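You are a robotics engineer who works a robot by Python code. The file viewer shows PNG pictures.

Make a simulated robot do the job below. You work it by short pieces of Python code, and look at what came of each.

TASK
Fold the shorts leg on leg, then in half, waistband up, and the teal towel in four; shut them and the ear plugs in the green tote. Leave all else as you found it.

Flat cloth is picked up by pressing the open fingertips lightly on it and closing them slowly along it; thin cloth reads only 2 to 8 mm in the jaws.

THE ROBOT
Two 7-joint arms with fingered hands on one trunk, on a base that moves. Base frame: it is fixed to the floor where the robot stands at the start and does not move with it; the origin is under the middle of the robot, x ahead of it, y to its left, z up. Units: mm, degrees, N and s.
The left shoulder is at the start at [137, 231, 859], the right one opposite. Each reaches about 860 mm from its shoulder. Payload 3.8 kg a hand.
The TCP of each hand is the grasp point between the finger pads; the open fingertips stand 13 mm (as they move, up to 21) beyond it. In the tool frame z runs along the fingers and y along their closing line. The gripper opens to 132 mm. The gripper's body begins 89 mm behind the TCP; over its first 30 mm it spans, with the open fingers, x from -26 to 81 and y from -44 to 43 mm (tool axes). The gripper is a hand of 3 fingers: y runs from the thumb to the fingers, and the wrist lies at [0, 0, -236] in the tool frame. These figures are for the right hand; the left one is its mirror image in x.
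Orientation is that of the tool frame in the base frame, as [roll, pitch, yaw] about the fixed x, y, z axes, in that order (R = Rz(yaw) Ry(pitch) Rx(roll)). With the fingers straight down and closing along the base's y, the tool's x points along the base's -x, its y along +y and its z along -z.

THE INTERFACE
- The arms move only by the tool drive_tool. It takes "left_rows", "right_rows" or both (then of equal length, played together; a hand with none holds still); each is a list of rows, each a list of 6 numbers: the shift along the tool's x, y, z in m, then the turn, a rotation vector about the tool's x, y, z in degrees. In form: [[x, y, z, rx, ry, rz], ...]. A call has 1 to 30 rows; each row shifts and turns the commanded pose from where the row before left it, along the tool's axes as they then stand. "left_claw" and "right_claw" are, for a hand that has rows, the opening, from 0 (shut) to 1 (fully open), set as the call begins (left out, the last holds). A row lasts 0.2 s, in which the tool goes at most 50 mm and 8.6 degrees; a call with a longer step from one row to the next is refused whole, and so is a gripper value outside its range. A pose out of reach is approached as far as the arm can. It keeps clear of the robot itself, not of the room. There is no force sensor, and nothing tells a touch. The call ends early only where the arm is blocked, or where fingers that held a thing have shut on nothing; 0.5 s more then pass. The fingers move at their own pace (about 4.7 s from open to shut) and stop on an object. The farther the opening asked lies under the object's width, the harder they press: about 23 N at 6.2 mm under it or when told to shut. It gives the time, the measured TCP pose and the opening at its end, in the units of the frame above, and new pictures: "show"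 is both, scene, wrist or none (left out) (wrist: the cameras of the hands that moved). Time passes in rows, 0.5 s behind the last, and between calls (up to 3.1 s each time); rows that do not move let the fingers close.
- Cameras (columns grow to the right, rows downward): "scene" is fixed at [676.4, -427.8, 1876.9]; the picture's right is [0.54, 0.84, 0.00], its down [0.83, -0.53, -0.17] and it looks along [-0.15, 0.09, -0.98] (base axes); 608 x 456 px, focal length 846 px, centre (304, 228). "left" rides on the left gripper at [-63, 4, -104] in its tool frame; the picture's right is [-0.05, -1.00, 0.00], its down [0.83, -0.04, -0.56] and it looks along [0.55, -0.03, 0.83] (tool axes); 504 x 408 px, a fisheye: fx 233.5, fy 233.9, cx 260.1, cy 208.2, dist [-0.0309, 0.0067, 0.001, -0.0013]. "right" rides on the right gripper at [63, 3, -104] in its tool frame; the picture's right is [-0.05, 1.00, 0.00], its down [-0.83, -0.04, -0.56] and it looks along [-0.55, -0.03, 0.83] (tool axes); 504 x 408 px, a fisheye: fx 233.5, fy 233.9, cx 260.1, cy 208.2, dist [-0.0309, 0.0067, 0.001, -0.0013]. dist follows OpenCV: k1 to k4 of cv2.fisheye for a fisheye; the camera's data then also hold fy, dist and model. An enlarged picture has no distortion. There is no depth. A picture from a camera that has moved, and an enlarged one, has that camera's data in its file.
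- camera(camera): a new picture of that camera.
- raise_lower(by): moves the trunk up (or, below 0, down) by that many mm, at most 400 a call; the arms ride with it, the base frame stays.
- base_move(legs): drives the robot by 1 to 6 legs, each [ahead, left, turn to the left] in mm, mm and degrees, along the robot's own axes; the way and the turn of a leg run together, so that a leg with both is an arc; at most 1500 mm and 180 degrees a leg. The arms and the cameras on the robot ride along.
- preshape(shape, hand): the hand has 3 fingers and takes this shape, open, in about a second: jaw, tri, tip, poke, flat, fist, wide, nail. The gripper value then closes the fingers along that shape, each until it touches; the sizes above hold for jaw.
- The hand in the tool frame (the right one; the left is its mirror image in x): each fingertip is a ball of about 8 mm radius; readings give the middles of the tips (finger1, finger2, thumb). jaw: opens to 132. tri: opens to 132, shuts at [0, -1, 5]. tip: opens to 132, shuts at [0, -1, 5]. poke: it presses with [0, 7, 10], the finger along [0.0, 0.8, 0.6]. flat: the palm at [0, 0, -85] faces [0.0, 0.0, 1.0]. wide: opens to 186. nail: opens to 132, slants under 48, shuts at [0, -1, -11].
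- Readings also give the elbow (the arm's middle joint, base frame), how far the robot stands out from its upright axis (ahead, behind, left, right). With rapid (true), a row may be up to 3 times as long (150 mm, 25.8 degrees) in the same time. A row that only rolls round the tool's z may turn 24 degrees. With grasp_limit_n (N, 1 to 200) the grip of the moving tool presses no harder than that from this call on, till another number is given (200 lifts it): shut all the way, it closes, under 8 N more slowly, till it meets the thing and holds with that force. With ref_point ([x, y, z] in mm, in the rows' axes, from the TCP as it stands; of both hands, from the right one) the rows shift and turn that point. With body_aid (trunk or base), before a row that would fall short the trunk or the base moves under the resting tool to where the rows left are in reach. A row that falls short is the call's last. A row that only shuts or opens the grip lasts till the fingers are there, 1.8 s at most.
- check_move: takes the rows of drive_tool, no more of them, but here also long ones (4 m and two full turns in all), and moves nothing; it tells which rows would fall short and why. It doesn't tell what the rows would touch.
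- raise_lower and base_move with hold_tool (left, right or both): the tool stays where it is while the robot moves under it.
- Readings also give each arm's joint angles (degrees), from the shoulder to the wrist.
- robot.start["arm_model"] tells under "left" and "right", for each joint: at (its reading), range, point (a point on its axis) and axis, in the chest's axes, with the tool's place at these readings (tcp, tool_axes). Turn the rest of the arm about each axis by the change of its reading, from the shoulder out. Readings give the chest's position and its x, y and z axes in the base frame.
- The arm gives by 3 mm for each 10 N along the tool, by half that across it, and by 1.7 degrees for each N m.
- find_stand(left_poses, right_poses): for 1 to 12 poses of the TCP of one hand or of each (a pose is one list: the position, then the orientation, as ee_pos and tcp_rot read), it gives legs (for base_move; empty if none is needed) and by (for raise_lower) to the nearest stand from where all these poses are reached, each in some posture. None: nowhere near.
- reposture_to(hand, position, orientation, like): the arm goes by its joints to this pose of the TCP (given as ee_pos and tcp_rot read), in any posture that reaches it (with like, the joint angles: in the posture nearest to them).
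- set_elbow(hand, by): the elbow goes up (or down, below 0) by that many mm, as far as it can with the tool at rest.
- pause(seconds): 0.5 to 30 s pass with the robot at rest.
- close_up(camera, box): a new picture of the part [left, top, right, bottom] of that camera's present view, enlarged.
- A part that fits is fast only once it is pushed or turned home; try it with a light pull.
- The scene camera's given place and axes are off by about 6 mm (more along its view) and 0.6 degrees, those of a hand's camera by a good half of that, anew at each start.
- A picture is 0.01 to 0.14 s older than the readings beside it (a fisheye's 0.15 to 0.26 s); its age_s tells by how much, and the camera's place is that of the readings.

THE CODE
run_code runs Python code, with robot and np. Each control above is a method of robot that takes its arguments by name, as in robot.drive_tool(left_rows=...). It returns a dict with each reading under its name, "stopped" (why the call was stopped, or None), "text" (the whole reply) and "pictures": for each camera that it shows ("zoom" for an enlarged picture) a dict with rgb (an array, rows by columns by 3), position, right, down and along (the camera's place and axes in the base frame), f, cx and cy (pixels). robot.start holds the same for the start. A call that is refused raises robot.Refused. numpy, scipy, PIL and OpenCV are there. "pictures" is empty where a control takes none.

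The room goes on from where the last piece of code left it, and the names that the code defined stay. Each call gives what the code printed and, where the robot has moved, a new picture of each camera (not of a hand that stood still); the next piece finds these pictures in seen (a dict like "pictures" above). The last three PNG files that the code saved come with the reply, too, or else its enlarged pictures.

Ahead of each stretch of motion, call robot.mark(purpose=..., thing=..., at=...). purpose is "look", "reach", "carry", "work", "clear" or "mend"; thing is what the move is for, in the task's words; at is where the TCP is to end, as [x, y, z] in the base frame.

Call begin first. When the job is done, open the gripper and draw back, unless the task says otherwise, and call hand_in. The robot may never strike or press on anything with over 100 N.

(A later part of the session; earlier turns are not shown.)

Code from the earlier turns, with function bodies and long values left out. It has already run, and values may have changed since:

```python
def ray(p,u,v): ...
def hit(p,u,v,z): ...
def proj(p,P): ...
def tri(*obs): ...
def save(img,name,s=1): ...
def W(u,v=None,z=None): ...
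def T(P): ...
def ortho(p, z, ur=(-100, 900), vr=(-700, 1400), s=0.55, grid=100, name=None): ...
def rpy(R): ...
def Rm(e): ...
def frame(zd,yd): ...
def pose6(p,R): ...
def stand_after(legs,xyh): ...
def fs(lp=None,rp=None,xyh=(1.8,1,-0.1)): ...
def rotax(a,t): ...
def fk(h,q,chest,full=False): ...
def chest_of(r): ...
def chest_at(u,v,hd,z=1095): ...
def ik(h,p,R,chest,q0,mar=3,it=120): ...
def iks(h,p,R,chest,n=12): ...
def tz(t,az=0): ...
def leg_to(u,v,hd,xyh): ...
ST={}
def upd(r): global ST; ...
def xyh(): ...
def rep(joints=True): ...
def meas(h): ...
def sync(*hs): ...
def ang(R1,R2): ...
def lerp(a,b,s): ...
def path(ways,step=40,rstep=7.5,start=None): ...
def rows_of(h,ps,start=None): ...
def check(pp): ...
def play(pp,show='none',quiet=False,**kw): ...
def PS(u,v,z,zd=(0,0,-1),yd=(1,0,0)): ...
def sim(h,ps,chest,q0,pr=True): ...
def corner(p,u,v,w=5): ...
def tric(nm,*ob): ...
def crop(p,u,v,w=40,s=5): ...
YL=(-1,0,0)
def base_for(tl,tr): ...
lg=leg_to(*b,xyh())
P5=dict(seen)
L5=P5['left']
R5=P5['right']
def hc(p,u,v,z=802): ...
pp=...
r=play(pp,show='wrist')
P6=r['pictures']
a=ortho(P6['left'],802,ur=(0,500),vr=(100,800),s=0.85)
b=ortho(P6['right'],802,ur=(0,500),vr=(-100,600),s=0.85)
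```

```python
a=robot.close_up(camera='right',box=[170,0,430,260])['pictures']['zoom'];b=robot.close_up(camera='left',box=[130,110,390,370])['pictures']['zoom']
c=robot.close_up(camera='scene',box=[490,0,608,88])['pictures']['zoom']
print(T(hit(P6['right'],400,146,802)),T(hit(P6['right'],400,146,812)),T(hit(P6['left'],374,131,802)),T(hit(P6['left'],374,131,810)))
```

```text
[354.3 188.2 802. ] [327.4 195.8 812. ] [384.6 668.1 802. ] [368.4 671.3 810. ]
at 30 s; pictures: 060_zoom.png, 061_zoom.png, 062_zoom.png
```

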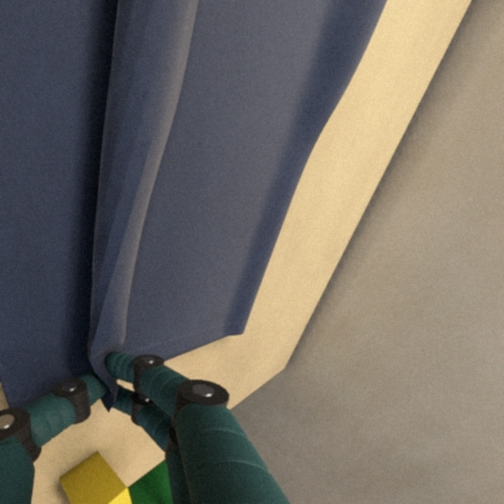

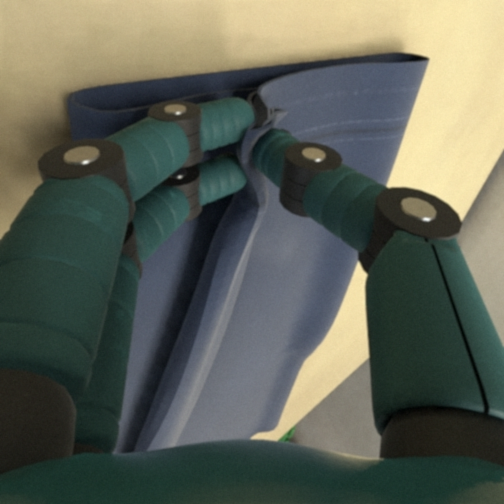

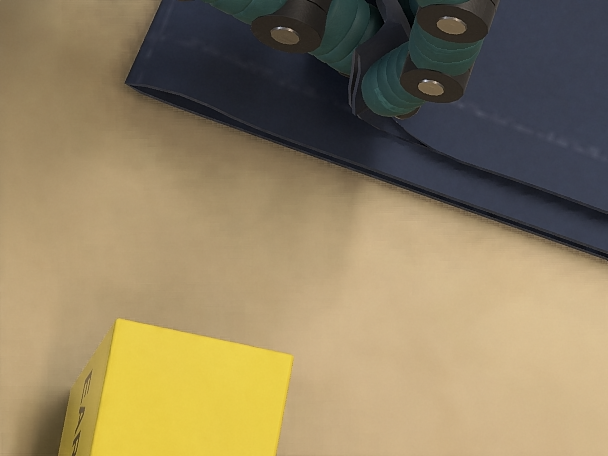

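```python
robot.mark(purpose='clear',thing='shorts',at=W(30,225,900).tolist())
pp=path([dict(left=PS(211,653,833,tz(35),YL),right=PS(86,215,834,tz(35)),n=1),
         dict(left=PS(208,653,838,tz(35),YL),right=PS(83,215,838,tz(35)),n=6),
         dict(left=PS(165,653,842,tz(32),YL),right=PS(40,215,842,tz(32)),n=4),
         dict(left=PS(160,660,900,tz(22),YL),right=PS(45,230,900,tz(28)),step=25)])
check(pp)
r=play(pp,show='wrist',left_claw=0.39,right_claw=0.39);rep()
```

```text
every row is in reach
left fingertips at the last pose, as now bent (base frame): [[224.0, 514.0, 893.0], [237.0, 494.0, 894.0], [242.0, 513.0, 901.0]]
right fingertips at the last pose, as now bent (base frame): [[404.0, 110.0, 898.0], [418.0, 91.0, 897.0], [401.0, 93.0, 894.0]]
left err [ 0.1 -0.4  0.5] 0.2
right err [ 0.6 -0.4 -0.2] 0.4
t 33.2 stopped None base [-281.7  666.8] -6.7 chest z 1096.0
left [160.1 659.6 900.5] z [0.37, -0.0, -0.93] y [-0.93, -0.0, -0.37] w 51.1 tips [[-12.5, 34.8, 4.8], [12.3, 34.7, 4.9], [0.4, -34.3, 4.5]]
    q [123.9, 49.6, -88.2, 125.8, -102.5, 82.8, 112.0] elbow [ 132.5  944.7 1191.1]
right [ 45.6 229.6 899.8] z [0.47, -0.0, -0.88] y [0.88, -0.0, 0.47] w 51.1 tips [[12.5, 33.8, 5.1], [-11.0, 32.9, 4.8], [0.8, -35.6, 3.7]]
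    q [34.2, 146.6, -43.0, 141.4, 83.7, -10.2, 46.3] elbow [-255.2  215.9 1340. ]
at 33 s; pictures: scene, right, left
```

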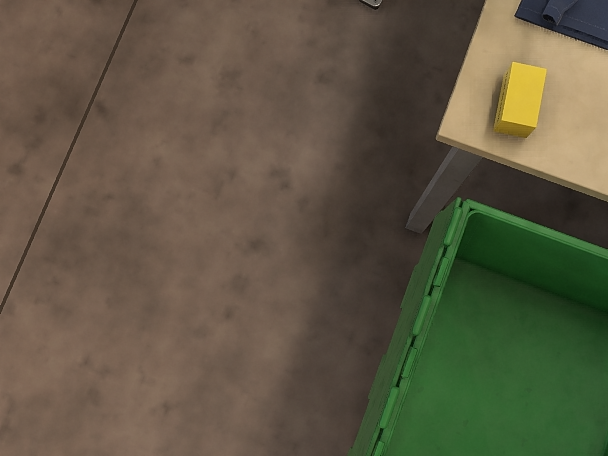

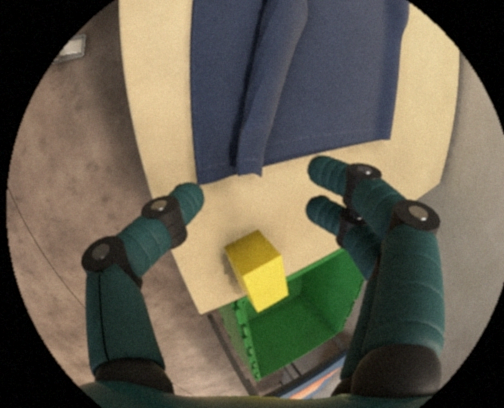

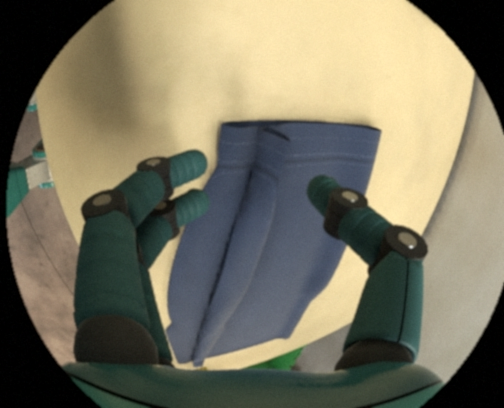

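```python
P7=dict(seen)
a=robot.close_up(camera='right',box=[170,0,380,210])['pictures']['zoom'];b=robot.close_up(camera='left',box=[180,90,400,310])['pictures']['zoom']
c=robot.close_up(camera='scene',box=[490,0,608,88])['pictures']['zoom']
save(np.hstack([a['rgb'],b['rgb']]),'b.png');save(c['rgb'],'c.png')
a=ortho(P7['left'],808,ur=(0,450),vr=(150,750),s=1);b=ortho(P7['right'],808,ur=(0,450),vr=(0,600),s=1)
save(np.hstack([a,b]),'a.png')
```

```text
at 33 s; pictures: b.png, c.png, a.png
```

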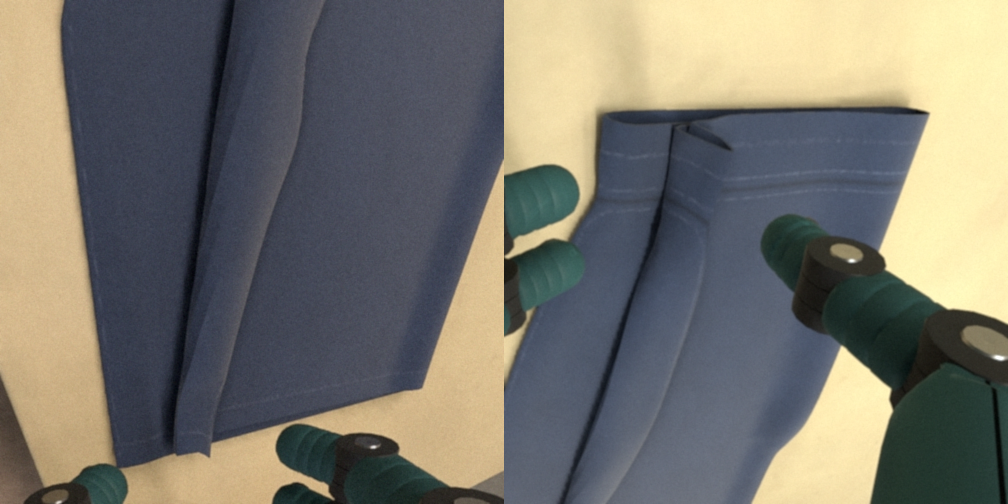

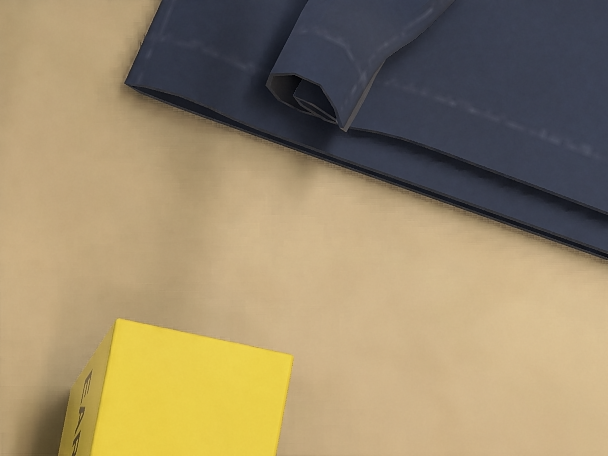

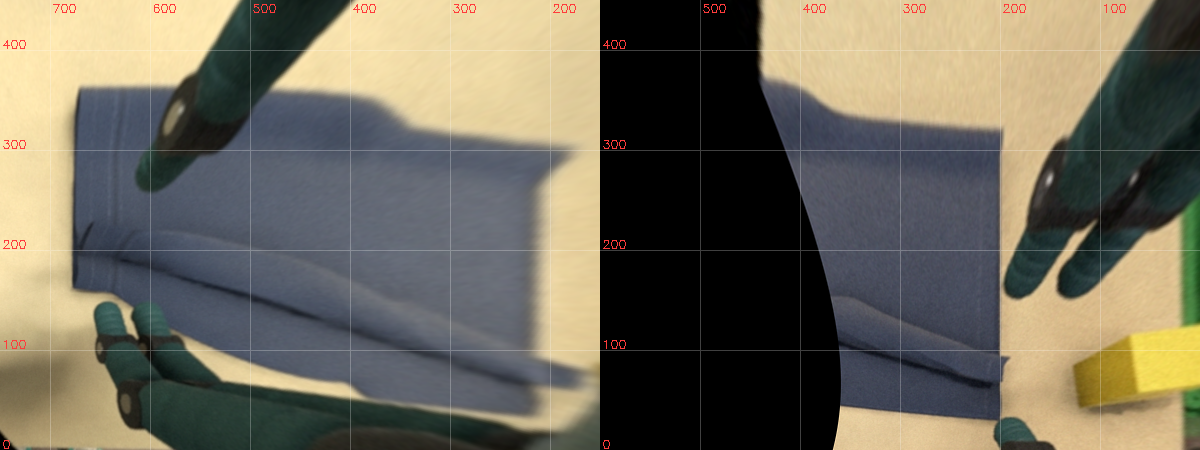

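```python
yR=(0.35,0.94,0);yL=(0.12,0.99,0)
ways=[dict(left=PS(235,600,895,tz(8),(-0.5,0.85,0)),right=PS(150,280,895,tz(10),(0.65,0.75,0))),
      dict(left=PS(258,560,850,tz(0),yL),right=PS(178,300,850,tz(0),yR),step=30),
      dict(left=PS(255,560,821,tz(0),yL),right=PS(175,300,821,tz(0),yR),step=15),
      dict(left=PS(110,585,821,tz(8),yL),right=PS(35,325,821,tz(8),yR),step=16),
      dict(left=PS(100,600,880,tz(8),yL),right=PS(35,340,880,tz(12),yR),step=30)]
pp=path(ways);print(len(pp['left']));check(pp)
sim('right',pp['right'],chest_of(ST),ST['right_joint angles']);sim('left',pp['left'],chest_of(ST),ST['left_joint angles']);
```

```text
30
every row is in reach
left fingertips at the last pose, as now bent (base frame): [[217.0, 458.0, 877.0], [196.0, 446.0, 874.0], [242.0, 393.0, 876.0]]
right fingertips at the last pose, as now bent (base frame): [[310.0, 207.0, 875.0], [332.0, 214.0, 880.0], [342.0, 145.0, 874.0]]
right 0 [ 56.7 235.6 899.4] [ 34.  143.2 -38.5 138.8  96.6 -16.1  29.8] 0.1 elb [-250.7  203.1 1328.8]
right 3 [ 91.7 252.2 897.8] [ 27.6 130.7 -19.8 130.2 102.9 -36.   11.3] 0.1 elb [-226.1  161.  1282.3]
right 6 [126.7 268.9 896.1] [ -2.2 129.9  14.  118.8 108.8 -46.5  -5.9] 0.1 elb [-173.4  162.2 1266.6]
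right 9 [154.7 283.3 887.5] [-16.9 139.7  25.3 108.6 118.8 -48.  -24.8] 0.0 elb [-120.4  196.  1276.1]
right 12 [168.7 293.3 865. ] [-28.7 144.   34.2 100.6 122.6 -51.7 -37.5] 0.0 elb [ -85.3  208.7 1258.4]
right 15 [176.5 300.  835.5] [-44.1 144.   49.9  94.7 116.3 -58.  -41.5] 0.0 elb [ -64.8  201.4 1218.4]
right 18 [147. 305. 821.] [-44.1 139.7  49.7 103.9 108.7 -54.5 -34.3] 0.0 elb [ -82.6  184.7 1216. ]
right 21 [105.  312.5 821. ] [-40.  133.2  46.7 116.6  99.5 -52.7 -24.9] 0.0 elb [-113.9  164.5 1219.6]
right 24 [ 63. 320. 821.] [-36.9 126.5  44.4 128.2  89.6 -53.2 -15.8] 0.0 elb [-146.4  145.2 1215. ]
right 27 [ 35.  330.  840.7] [-32.6 119.6  45.  137.4  84.6 -57.9 -10.4] 0.0 elb [-180.2  129.2 1207.2]
right 29 [ 35. 340. 880.] [-27.  116.   49.1 140.5  88.5 -64.2 -10.1] 0.0 elb [-197.7  123.6 1205.4]
left 0 [168.3 653.3 899.4] [ 123.8   49.5  -88.3  123.  -101.1   81.1  102.6] 0.0 elb [ 133.   943.5 1189.6]
left 3 [193.3 633.3 897.8] [123.4  47.6 -88.1 113.1 -95.7  77.8  73.8] 0.0 elb [ 135.7  933.8 1185.4]
left 6 [218.3 613.3 896.1] [122.8  43.4 -87.6 101.  -89.6  78.   44.7] 0.0 elb [ 140.   911.7 1177.9]
left 9 [238.8 593.3 887.5] [121.4  37.9 -86.9  88.8 -85.4  79.7  17.6] 0.0 elb [ 143.7  883.2 1163.8]
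left 12 [250.3 573.3 865. ] [118.7  32.4 -86.1  78.2 -83.3  80.2  -7. ] 0.0 elb [ 145.4  856.8 1141.2]
left 15 [256.5 560.  835.5] [116.   27.3 -86.3  69.7 -82.8  80.3 -23.6] 0.0 elb [ 144.   833.1 1118.3]
left 18 [226. 565. 821.] [115.4  30.  -87.9  80.4 -85.9  77.4 -15.3] 0.0 elb [ 146.2  848.5 1118. ]
left 21 [182.5 572.5 821. ] [116.5  32.8 -89.2  93.9 -89.7  75.9  -3.8] 0.0 elb [ 147.1  862.4 1127.9]
left 24 [139. 580. 821.] [117.7  33.8 -90.3 105.2 -93.8  75.6   7.5] 0.0 elb [ 146.7  866.1 1135.9]
left 27 [106.7 590.  840.7] [120.3  35.2 -89.5 113.7 -94.2  77.3  15.2] 0.0 elb [ 145.   869.8 1152.7]
left 29 [100. 600. 880.] [123.7  38.4 -86.3 116.8 -89.4  79.8  15.1] 0.0 elb [ 141.   882.8 1177.3]
at 33 s; pictures: scene
```

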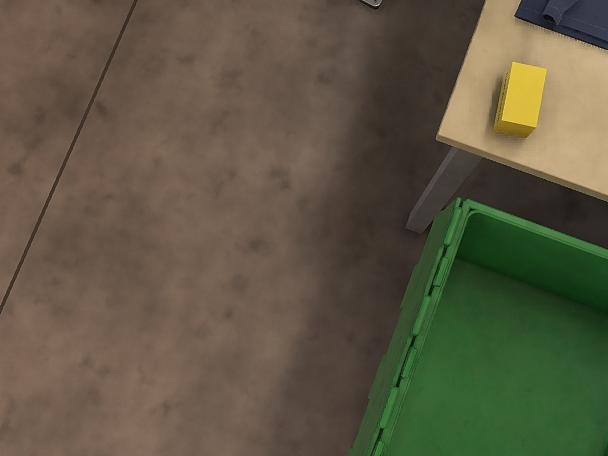

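```python
pp=path(ways[:3])
robot.mark(purpose='mend',thing='shorts',at=pp['right'][-1][0].tolist())
r=play(pp,show='wrist',left_claw=1,right_claw=1);rep()
```

```text
left err [-0.3  0.2  0.6] 0.1
right err [ 1.4  0.  -0.1] 0.2
t 37.8 stopped None base [-281.7  666.8] -6.7 chest z 1095.0
left [254.7 560.2 821.6] z [-0.0, -0.0, -1.0] y [0.12, 0.99, -0.0] w 131.5 tips [[-11.7, 73.8, 5.1], [11.9, 73.4, 5.5], [-0.6, -75.4, 4.8]]
    q [114.4, 27.0, -85.6, 70.0, -84.6, 80.0, -23.0] elbow [ 144.8  834.3 1106.9]
right [176.4 300.  820.9] z [-0.0, 0.0, -1.0] y [0.35, 0.94, 0.0] w 130.8 tips [[11.6, 73.9, 4.5], [-12.3, 74.4, 4.7], [0.1, -75.6, 4.2]]
    q [68.0, 70.1, -36.7, 103.1, 79.2, -97.6, -32.8] elbow [ -77.7  145.5 1023. ]
at 38 s; pictures: scene, right, left
```

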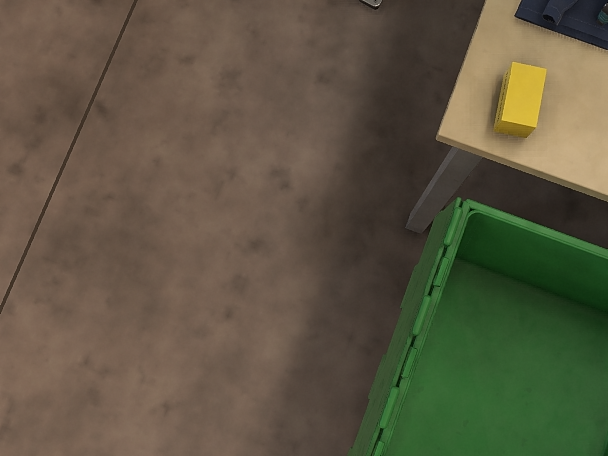

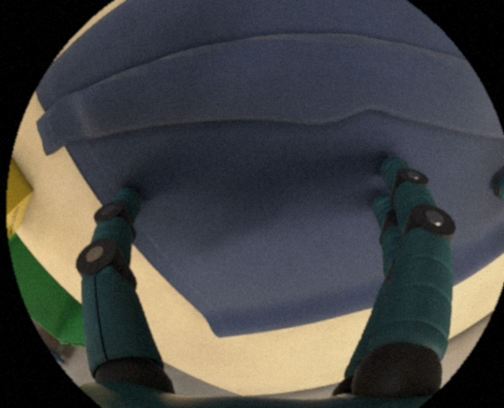

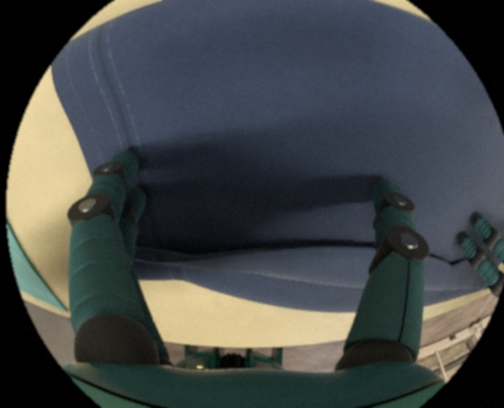

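```python
pp=path([dict(left=PS(245,561,824.5,tz(0),yL),right=PS(165,302,824.5,tz(0),yR),n=1),
         dict(left=PS(175,573,824.5,tz(3),yL),right=PS(100,314,824.5,tz(3),yR),step=14)])
robot.mark(purpose='mend',thing='shorts',at=W(35,325,823).tolist())
r=play(pp,show='wrist');rep(False)
```

```text
left err [-0.5  0.1  0.3] 0.2
right err [1.5 0.4 0.2] 0.2
t 39.7 stopped None base [-281.7  666.8] -6.7 chest z 1095.9
left [174.5 573.1 824.8] z [0.05, 0.0, -1.0] y [0.12, 0.99, 0.01] w 131.5 tips [[-11.7, 73.8, 5.1], [11.9, 73.4, 5.5], [-0.6, -75.4, 4.8]]
right [101.5 314.4 824.7] z [0.05, 0.0, -1.0] y [0.35, 0.94, 0.02] w 130.7 tips [[11.6, 73.9, 4.5], [-12.3, 74.4, 4.7], [0.1, -75.6, 4.2]]
at 40 s; pictures: scene, right, left
```

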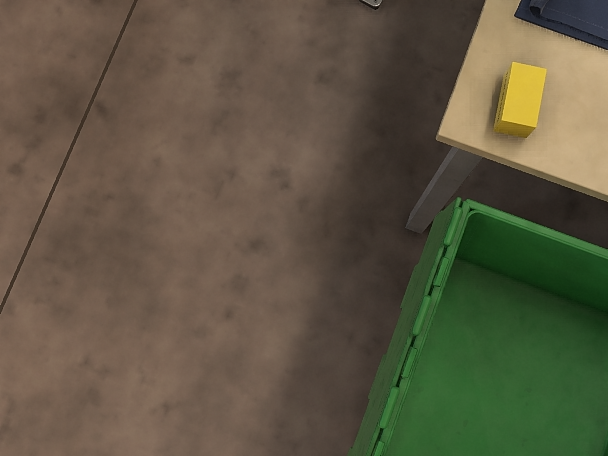

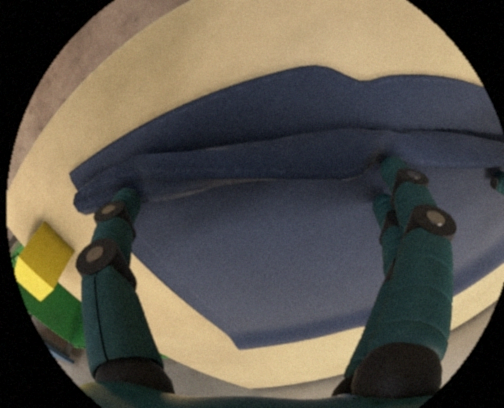

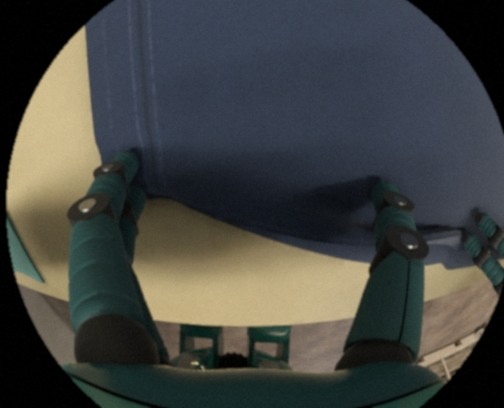

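```python
pp=path([dict(left=PS(172,580,850,tz(3),yL),right=PS(72,316,823.5,tz(5),(0.2,1,0)),n=3),
         dict(left=PS(185,610,880,tz(3),yL),right=PS(38,318,822,tz(8),(0.08,1,0)),n=3),
         dict(left=PS(215,650,915,tz(3),yL),right=PS(45,335,875,tz(8),(0.08,1,0)),n=3)])
check(pp)
r=play(pp,show='wrist');rep()
```

```text
every row is in reach
left fingertips at the last pose, as now bent (base frame): [[257.0, 602.0, 911.0], [236.0, 590.0, 910.0], [323.0, 468.0, 910.0]]
right fingertips at the last pose, as now bent (base frame): [[292.0, 236.0, 869.0], [312.0, 249.0, 873.0], [383.0, 118.0, 870.0]]
left err [0.  0.2 0.6] 0.4
right err [ 1.5  0.7 -0.3] 0.3
t 42.1 stopped None base [-281.7  666.8] -6.7 chest z 1095.8
left [215.  650.2 915.6] z [0.06, -0.0, -1.0] y [0.12, 0.99, 0.0] w 131.5 tips [[-11.7, 73.8, 5.1], [11.9, 73.4, 5.5], [-0.6, -75.4, 4.8]]
    q [120.4, 48.6, -82.6, 99.3, -81.7, 84.0, -13.4] elbow [ 137.2  942.4 1174.3]
right [ 46.5 335.7 874.7] z [0.14, -0.0, -0.99] y [0.08, 1.0, 0.01] w 130.8 tips [[11.8, 74.2, 5.6], [-12.3, 74.4, 4.7], [0.1, -75.6, 4.2]]
    q [52.6, 92.4, -22.3, 140.0, 87.4, -86.3, -27.9] elbow [-173.8  101.9 1103. ]
at 42 s; pictures: scene, right, left
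```

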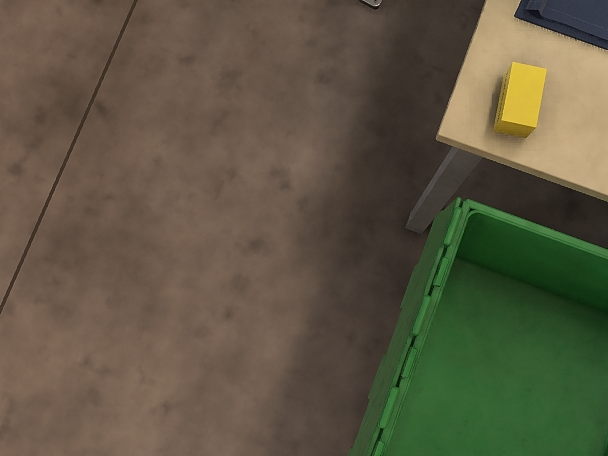

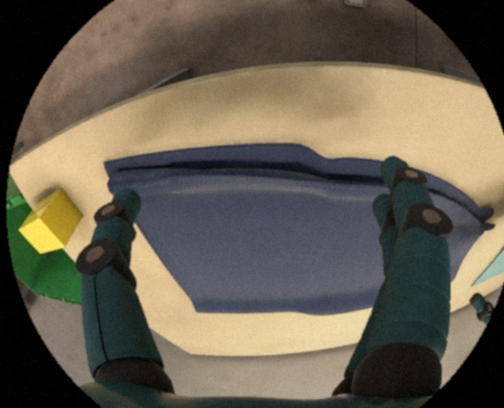

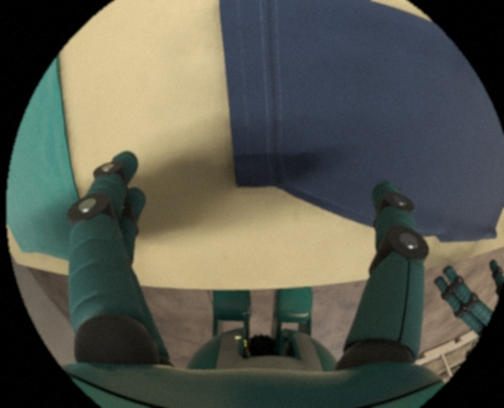

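```python
P8=dict(seen)
a=robot.close_up(camera='right',box=[80,100,300,260])['pictures']['zoom'];a2=robot.close_up(camera='right',box=[280,100,500,260])['pictures']['zoom'];b=robot.close_up(camera='left',box=[200,100,400,260])['pictures']['zoom']
c=robot.close_up(camera='scene',box=[490,0,608,88])['pictures']['zoom']
print(a['rgb'].shape)
save(np.hstack([a['rgb'],a2['rgb'],b['rgb']]),'b.png');save(c['rgb'],'c.png')
a=ortho(P8['left'],808,ur=(-20,430),vr=(150,750),s=1);b=ortho(P8['right'],808,ur=(-20,430),vr=(150,750),s=1)
save(np.hstack([a,b]),'a.png')
```

```text
(504, 504, 3)
at 42 s; pictures: b.png, c.png, a.png
```

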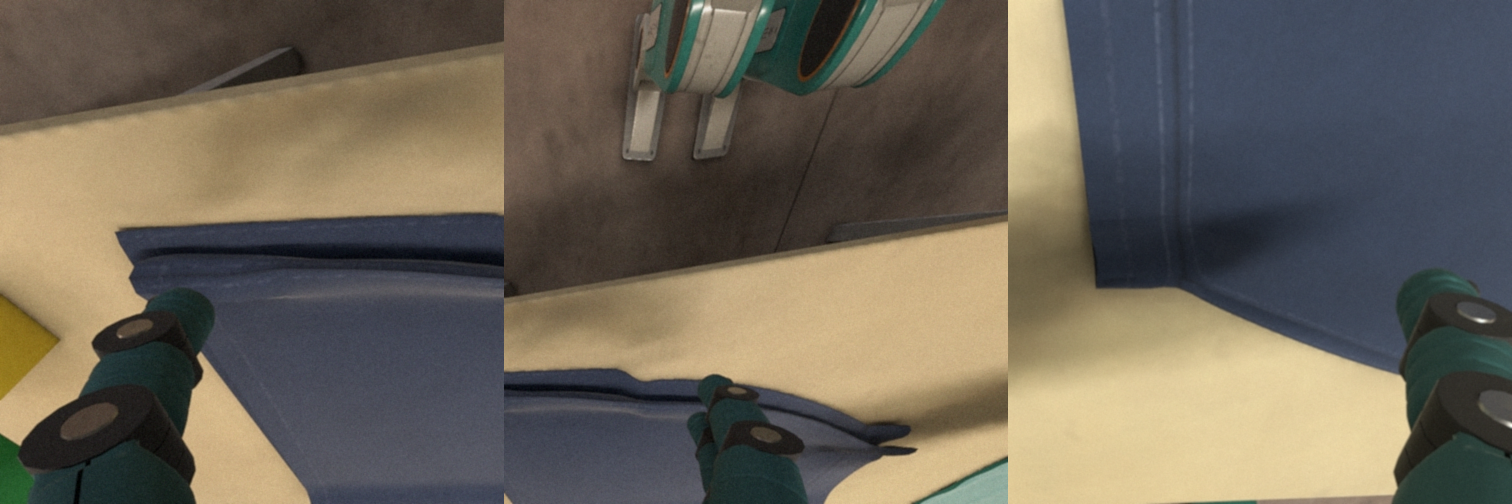

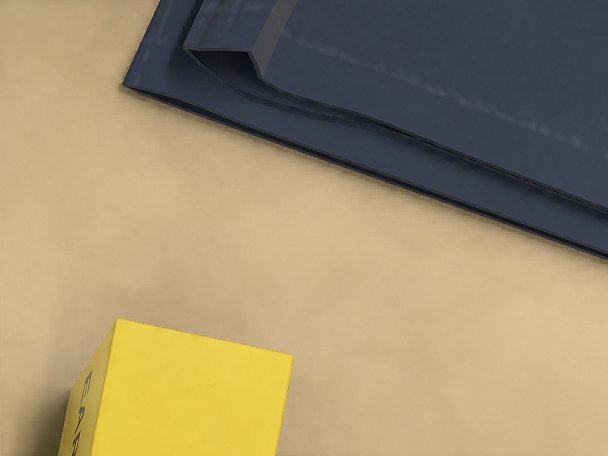

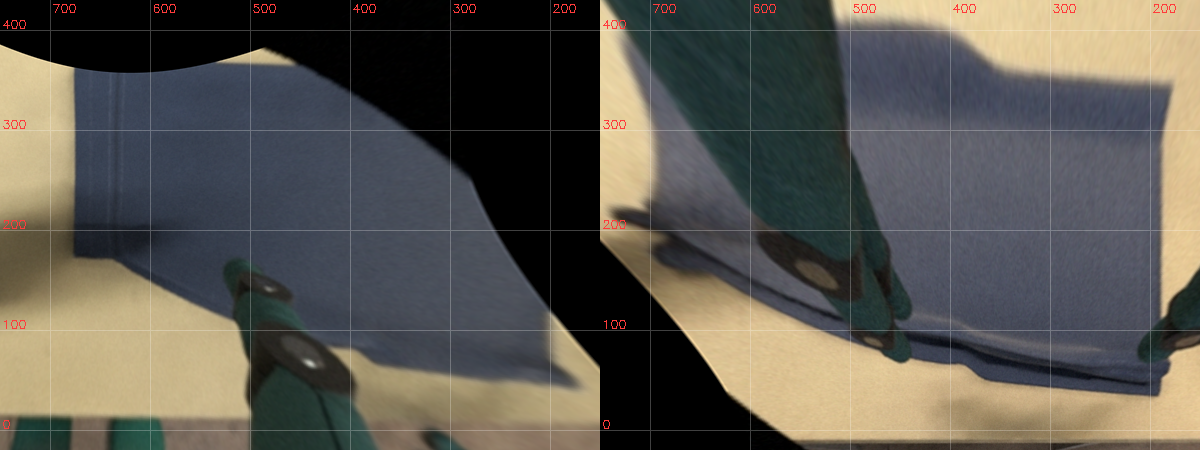

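```python
YV=(0,1,0)
pp=path([dict(left=PS(310,655,915,yd=YV),right=PS(125,480,915,tz(4),YV)),dict(left=PS(337,655,890,yd=YV),right=PS(190,655,890,yd=YV))],step=45)
check(pp)
q,_=sim('right',pp['right'],chest_of(ST),ST['right_joint angles'],0);ql,_=sim('left',pp['left'],chest_of(ST),ST['left_joint angles'],0)
print(q,ql)
st={h:pp[h][-1] for h in pp}
ch2=chest_at(-140,440,-15)
w2=[dict(left=PS(337,655,890,yd=YV),right=PS(190,655,890,yd=YV),n=1),dict(left=PS(337,655,812,yd=YV),right=PS(190,655,812,yd=YV)),
    dict(left=PS(337,560,930,yd=YV),right=PS(190,560,930,yd=YV)),dict(left=PS(337,330,930,tz(15,-90),YV),right=PS(190,330,930,tz(15,-90),YV)),
    dict(left=PS(337,250,845,tz(15,-90),YV),right=PS(190,250,845,tz(15,-90),YV)),dict(left=PS(337,160,840,tz(15,-90),YV),right=PS(190,160,840,tz(15,-90),YV))]
p2=path(w2,start=st)
sim('right',p2['right'],ch2,q);sim('left',p2['left'],ch2,ql);
```

```text
every row is in reach
left fingertips at the last pose, as now bent (base frame): [[342.0, 677.0, 886.0], [323.0, 662.0, 886.0], [424.0, 551.0, 886.0]]
right fingertips at the last pose, as now bent (base frame): [[207.0, 574.0, 884.0], [226.0, 588.0, 885.0], [308.0, 463.0, 886.0]]
[ 100.5   24.7  -53.8   89.3   77.  -107.8  -15.8] [117.2  37.2 -84.   61.6 -80.   86.2 -33.9]
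right 0 [190. 655. 890.] [ 116.8  -18.4  -58.2   63.5   74.4 -102.5   -2.4] 0.0 elb [ 149.5  364.2 1069.5]
right 3 [190.  631.2 841.5] [109.2 -14.6 -64.   70.8  71.9 -99.9  -0.6] 0.0 elb [ 158.6  336.9 1035.4]
right 6 [190. 560. 930.] [ 111.5   -2.9  -54.8   88.1   79.6 -111.2    5.2] 0.0 elb [ 186.3  279.2 1063.6]
right 9 [190. 445. 930.] [ 112.3   14.7  -60.4  104.5   91.  -112.     8.2] 0.0 elb [ 200.3  186.6 1089.4]
right 12 [190. 330. 930.] [ 113.2   32.2  -65.5  117.    97.1 -112.     5.1] 0.0 elb [ 185.1   94.8 1118.9]
right 15 [190. 250. 845.] [ 100.9   44.9  -71.5  125.5   83.8 -106.3   -2.9] 0.0 elb [ 146.    15.4 1069.4]
right 18 [190. 160. 840.] [  96.    61.8  -70.1  129.8   81.  -102.2  -15.8] 0.0 elb [  82.3  -57.4 1082.3]
left 0 [337. 655. 890.] [108.   99.9 -84.6 125.  -80.2  78.5 -26.8] 0.0 elb [ 179.   903.  1180.7]
left 3 [337.  631.2 841.5] [104.   93.8 -87.6 124.9 -86.5  72.8 -21.2] 0.0 elb [ 206.6  886.1 1164.2]
left 6 [337. 560. 930.] [115.5  84.7 -81.1 121.6 -76.2  84.8 -13.1] 0.0 elb [ 241.6  842.8 1186. ]
left 9 [337. 445. 930.] [116.8  69.4 -79.6 115.  -76.9  78.5  -4.1] 0.0 elb [ 287.5  770.4 1178.6]
left 12 [337. 330. 930.] [117.7  54.2 -78.6 104.5 -79.6  72.3   1. ] 0.0 elb [ 312.9  689.1 1166.8]
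left 15 [337. 250. 845.] [113.3  37.8 -83.6  91.  -87.3  66.    2.5] 0.0 elb [ 319.3  606.3 1118.3]
left 18 [337. 160. 840.] [115.4  21.  -82.9  69.2 -85.4  67.4  -2.7] 0.1 elb [ 294.5  514.9 1105.4]
at 42 s; pictures: scene
```

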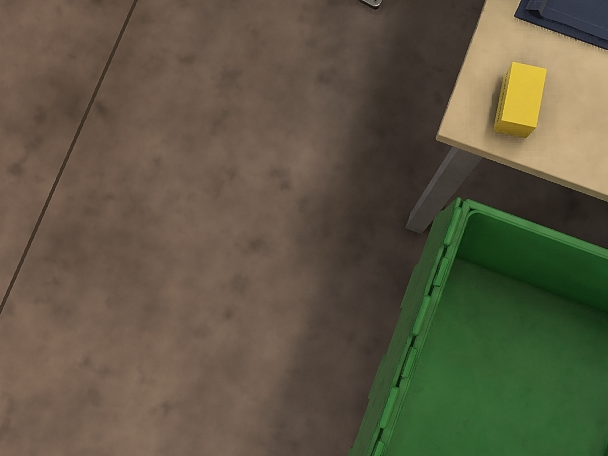

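```python
key=[dict(left=PS(337,657,890,yd=YV),right=PS(190,657,890,yd=YV)),dict(left=PS(337,657,812,yd=YV),right=PS(190,657,812,yd=YV)),
     dict(left=PS(337,440,930,tz(8,-90),YV),right=PS(190,440,930,tz(8,-90),YV)),
     dict(left=PS(337,250,845,tz(12,-90),YV),right=PS(190,250,845,tz(12,-90),YV)),dict(left=PS(337,170,840,tz(15,-90),YV),right=PS(190,170,840,tz(15,-90),YV))]
for bu in (-130,-170):
  for bv in (440,480):
    for hd in (-5,-15):
        c=chest_at(bu,bv,hd);o=[]
        qr=q.copy();qq=ql.copy()
        for k in key:
            qr,e1=ik('right',*k['right'],c,qr);qq,e2=ik('left',*k['left'],c,qq);o.append((round(e1+e2),int(qr[1]),int(qr[3]),int(qq[1]),int(qq[3])))
        print(bu,bv,hd,o[1],o[2],o[4])
```

```text
-130 440 -5 (0, -9, 74, 80, 118) (0, 24, 115, 54, 106) (0, 71, 140, 7, 58)
-130 440 -15 (0, -19, 63, 96, 126) (0, 15, 106, 69, 116) (0, 58, 131, 23, 74)
-130 480 -5 (0, -2, 85, 74, 117) (0, 31, 121, 47, 101) (0, 80, 140, -2, 41)
-130 480 -15 (0, -12, 76, 90, 126) (0, 22, 113, 61, 112) (0, 66, 132, 14, 62)
-170 440 -5 (0, -9, 66, 77, 108) (0, 25, 108, 52, 97) (0, 69, 132, 3, 44)
-170 440 -15 (0, -20, 53, 93, 117) (0, 15, 99, 67, 108) (0, 56, 123, 21, 64)
-170 480 -5 (0, -2, 78, 71, 107) (0, 32, 114, 45, 92) (2, 77, 132, -14, 10)
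-170 480 -15 (0, -12, 67, 87, 117) (0, 22, 105, 60, 103) (0, 62, 123, 12, 50)
at 42 s; pictures: none, as the robot has not moved
```

```python
robot.mark(purpose='reach',thing='shorts waistband',at=W(190,655,885).tolist())
pp=path([dict(left=PS(310,655,912,yd=YV),right=PS(125,480,912,tz(4),YV)),dict(left=PS(337,655,885,yd=YV),right=PS(190,655,885,yd=YV))],step=45)
r=play(pp,left_claw=0.37,right_claw=0.37)
lg=leg_to(-150,455,-10,xyh());print(lg)
r=upd(robot.base_move(legs=[lg],hold_tool='both'));rep();sync()
```

```text
left err [-0.2  0.1  0.6] 0.2
right err [ 1.   0.7 -0.8] 0.4
[161.0848746873405, -190.4335477493787, -3.3000000000000114]
t 49.9 stopped None base [-152.8  452.3] -10.3 chest z 1098.4
left [337.5 658.4 885.2] z [0.01, -0.0, -1.0] y [0.0, 1.0, -0.0] w 49.4 tips [[-12.1, 32.5, 5.4], [11.7, 32.1, 5.2], [0.2, -34.3, 4.5]]
    q [107.9, 88.2, -83.5, 118.5, -81.7, 79.1, -26.4] elbow [ 179.1  908.6 1172.9]
right [192.1 658.4 884.4] z [0.01, 0.0, -1.0] y [-0.01, 1.0, 0.0] w 48.8 tips [[11.7, 31.7, 5.4], [-12.3, 32.2, 4.8], [-0.4, -33.0, 3.8]]
    q [117.4, -8.7, -65.3, 70.1, 81.9, -97.3, 1.6] elbow [ 171.4  361.3 1087.2]
at 50 s; pictures: scene, right, left
```

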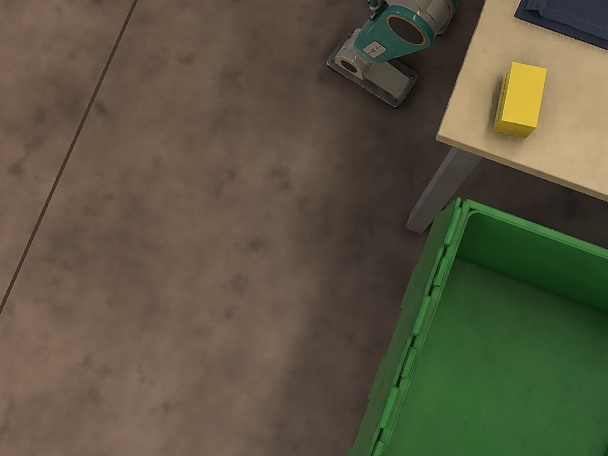

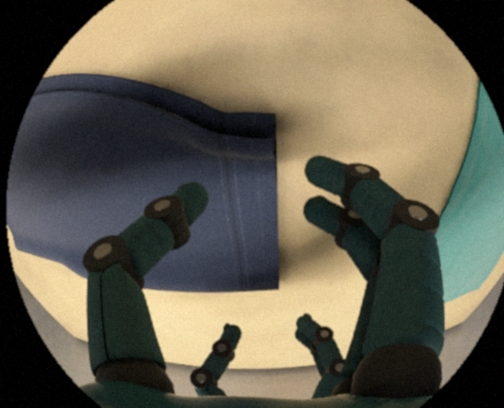

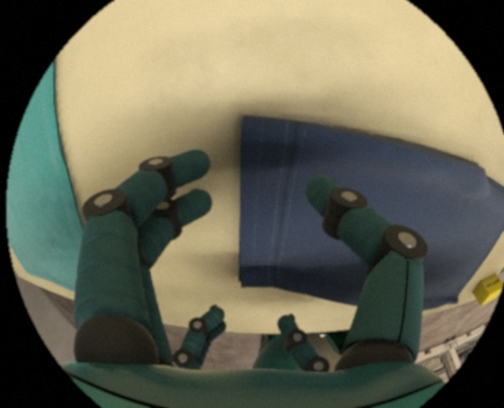

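```python
P9=dict(seen);L9=P9['left'];R9=P9['right']
print('R near bottom',hc(R9,275,114),'far',hc(R9,279,288,808),'L far',hc(L9,243,116,806),'near',hc(L9,240,286,805))
a=robot.close_up(camera='right',box=[170,80,330,240])['pictures']['zoom'];b=robot.close_up(camera='left',box=[200,200,330,330])['pictures']['zoom']
print(tri((R9,276,138),(L9,243,280))[0] , T(tri((R9,276,138),(L9,243,280))[0]))
```

```text
R near bottom [162.7 669.8 802. ] far [374.9 671.5 808. ] L far [365.  672.1 806. ] near [155.7 672.7 805. ]
[244.7 527.5 813.5] [180.9 669.8 813.5]
at 50 s; pictures: 087_zoom.png, 088_zoom.png
```

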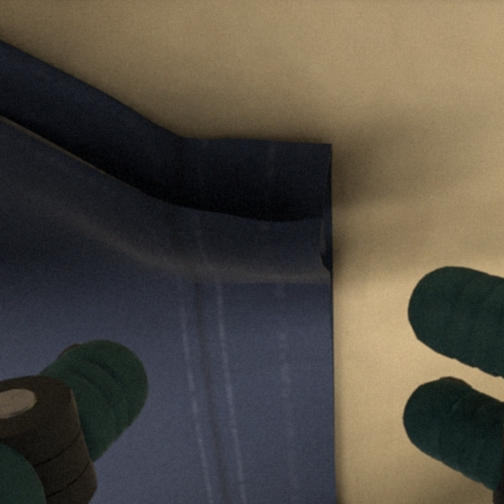

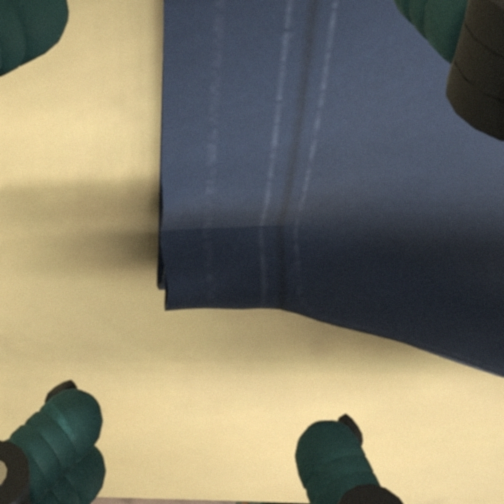

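```python
robot.mark(purpose='reach',thing='shorts waistband',at=W(193,650,811).tolist())
pp=path([dict(left=PS(337,651,830,yd=YV),right=PS(193,650,830,yd=YV),step=28),dict(left=PS(337,651,811,yd=YV),right=PS(193,650,811,yd=YV),step=7)])
r=play(pp,show='wrist');rep(False)
```

```text
left err [-0.4 -1.4  2.7] 0.5
right err [-0.2 -0.8  3.7] 0.5
t 51.5 stopped None base [-152.8  452.3] -10.3 chest z 1098.6
left [336.6 649.6 813.7] z [0.0, -0.01, -1.0] y [0.0, 1.0, -0.01] w 49.0 tips [[-12.1, 32.5, 5.4], [11.7, 32.1, 5.2], [-0.1, -32.3, 3.2]]
right [192.8 649.2 814.7] z [-0.0, -0.01, -1.0] y [0.0, 1.0, -0.01] w 48.9 tips [[11.7, 31.7, 5.4], [-12.3, 32.2, 4.8], [-0.4, -33.0, 3.8]]
at 51 s; pictures: scene, right, left
```

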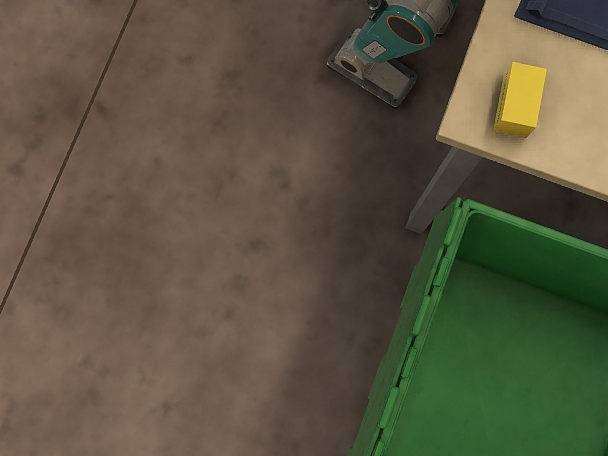

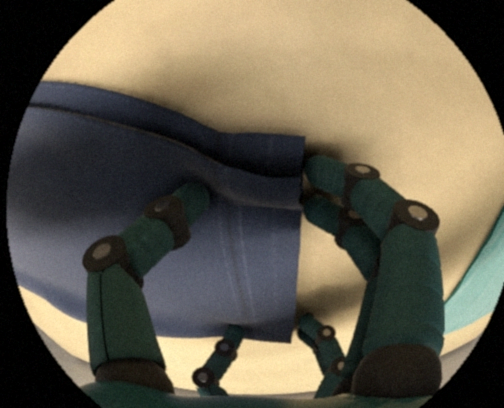

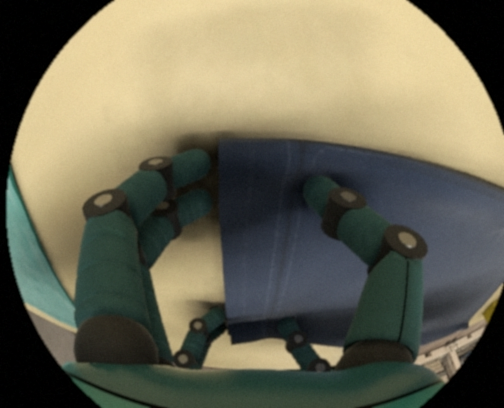

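```python
robot.mark(purpose='work',thing='shorts waistband',at=W(193,627,812).tolist())
pp=path([dict(left=PS(337,646,811,tz(2.5,-90),YV),right=PS(193,645,811.5,tz(2.5,-90),YV),n=2),dict(left=PS(337,630,811.3,tz(2,-90),YV),right=PS(193,629,811.8,tz(2,-90),YV),n=6),dict(n=4)])
r=play(pp,left_claw=0,right_claw=0);rep(False)
a=robot.close_up(camera='right',box=[180,110,330,260])['pictures']['zoom'];b=robot.close_up(camera='left',box=[180,110,330,260])['pictures']['zoom']
```

```text
left err [-0.8 -0.8  3.3] 0.1
right err [ 0.7 -0.7  3.7] 0.1
t 54.4 stopped None base [-152.8  452.2] -10.3 chest z 1098.5
left [336.2 629.2 814.6] z [0.0, -0.04, -1.0] y [0.0, 1.0, -0.04] w 3.4 tips [[-12.3, 6.7, 4.8], [11.9, 6.8, 5.0], [0.2, -10.9, 2.5]]
right [193.7 628.3 815.5] z [0.0, -0.03, -1.0] y [0.0, 1.0, -0.03] w 3.4 tips [[11.3, 4.9, 5.9], [-12.5, 8.3, 6.7], [0.0, -14.5, 3.1]]
at 55 s; pictures: scene, right, left, 092_zoom.png, 093_zoom.png
```

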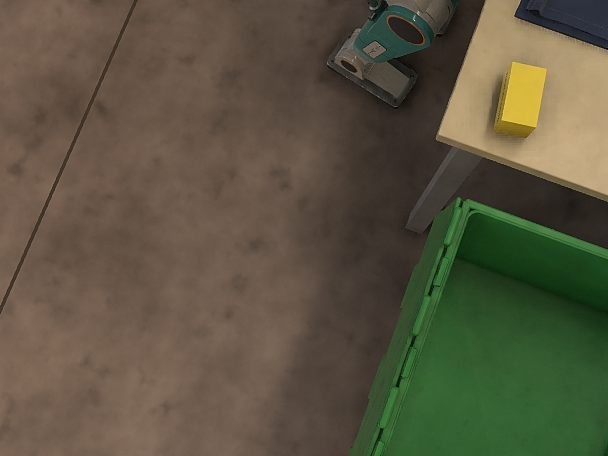

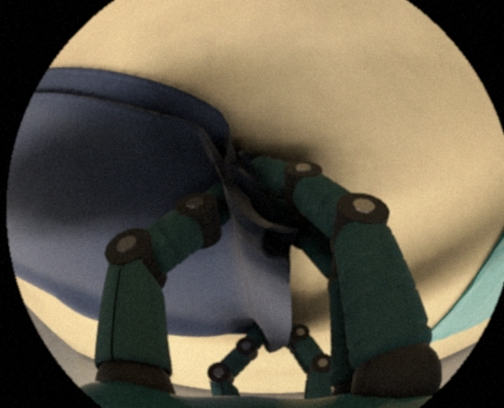

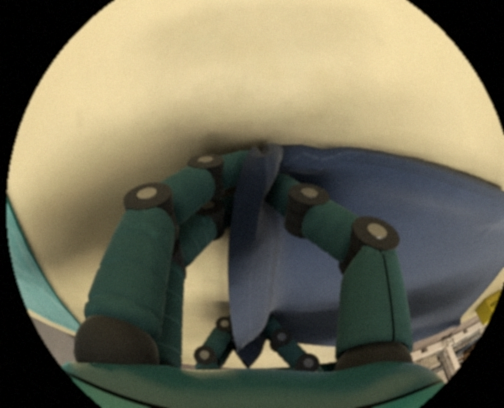

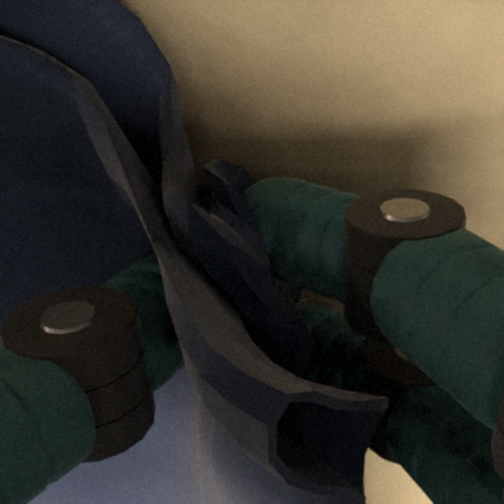

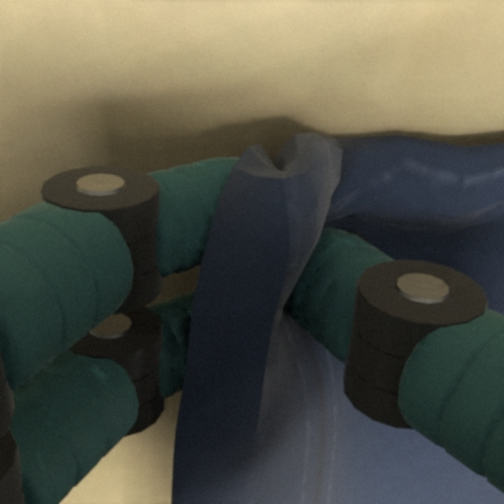

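```python
def both(v,z,t,uL=337,uR=193,**k): return dict(left=PS(uL,v,z,tz(t,-90),YV),right=PS(uR,v,z,tz(t,-90),YV),**k)
pp=path([both(617,835,2,step=14),both(580,890,2,step=23),both(520,938,2,step=27),both(434,955,3,step=30),both(350,938,4,step=30),both(290,900,4,step=25),both(258,864,4,step=17),both(250,848,4,step=10)])
print(len(pp['left']));check(pp)
robot.mark(purpose='work',thing='shorts waistband',at=pp['right'][-1][0].tolist())
r=play(pp,show='wrist');rep()
```

```text
22
every row is in reach
left fingertips at the last pose, as now bent (base frame): [[630.0, 302.0, 843.0], [611.0, 287.0, 843.0], [631.0, 280.0, 846.0]]
right fingertips at the last pose, as now bent (base frame): [[498.0, 197.0, 843.0], [515.0, 214.0, 842.0], [518.0, 190.0, 847.0]]
left err [-1.8 -1.6  0.2] 0.2
right err [-0.4 -0.3  1.4] 0.3
t 59.4 stopped None base [-152.8  452.3] -10.3 chest z 1098.1
left [335.2 248.4 848.2] z [-0.0, -0.07, -1.0] y [0.0, 1.0, -0.07] w 3.4 tips [[-12.8, 6.2, 5.3], [12.3, 5.1, 5.1], [0.2, -10.9, 2.5]]
    q [118.0, 19.1, -84.6, 67.4, -82.3, 78.1, -7.5] elbow [ 268.8  553.9 1121.8]
right [192.6 249.7 849.4] z [-0.0, -0.07, -1.0] y [-0.0, 1.0, -0.07] w 4.0 tips [[11.7, 3.9, 4.8], [-11.8, 4.6, 5.3], [0.0, -14.5, 3.1]]
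    q [96.9, 62.3, -69.0, 130.7, 86.7, -92.4, -10.1] elbow [ 112.6  -22.3 1093.9]
at 59 s; pictures: scene, right, left
```

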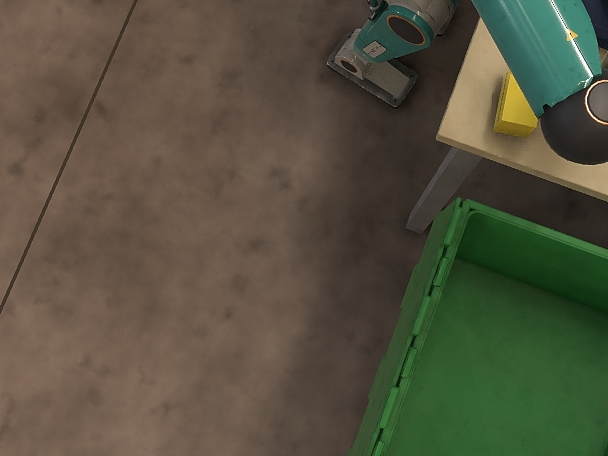

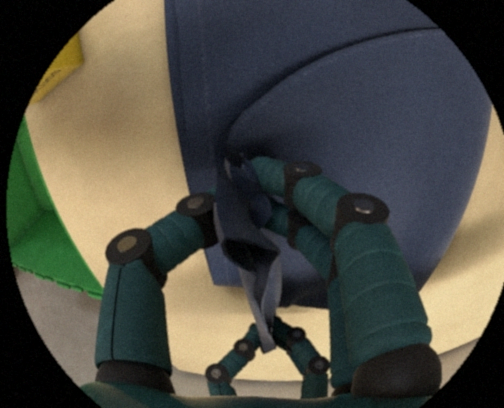

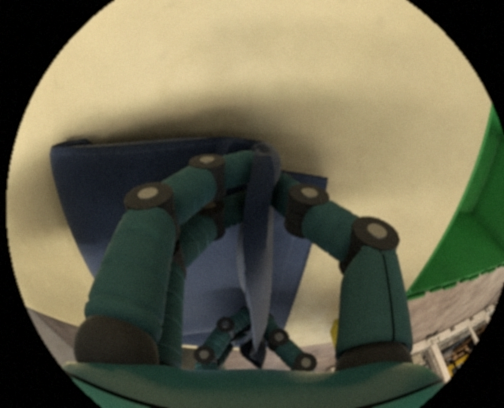

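```python
P10=dict(seen);L10=P10['left'];R10=P10['right']
print('hem inner L',T(hit(L10,327,178,808)),'R',T(hit(R10,214,284,808)),'tri',T(tri((L10,327,178),(R10,214,284))[0]))
print('hem edge',T(hit(R10,170,60,803)),T(hit(R10,180,160,803)),'fold far corner',T(hit(L10,52,147,815)),'fold',T(hit(R10,487,90,815)),T(hit(R10,430,270,815)))
a=ortho(L10,812,ur=(-20,430),vr=(50,650),s=1);b=ortho(R10,812,ur=(-20,430),vr=(50,650),s=1)
save(np.hstack([a,b]),'a.png')
a=robot.close_up(camera='right',box=[150,110,370,380])['pictures']['zoom'];b=robot.close_up(camera='left',box=[180,110,360,380])['pictures']['zoom']
save(np.hstack([a['rgb'],b['rgb']]),'b.png')
```

```text
hem inner L [328.8 196.1 808. ] R [320.  190.9 808. ] tri [325.7 191.1 802.7]
hem edge [112.6 190.4 803. ] [185.9 186.6 803. ] fold far corner [363.5 408.8 815. ] fold [114. 422. 815.] [301.7 425.2 815. ]
at 59 s; pictures: a.png, b.png
```

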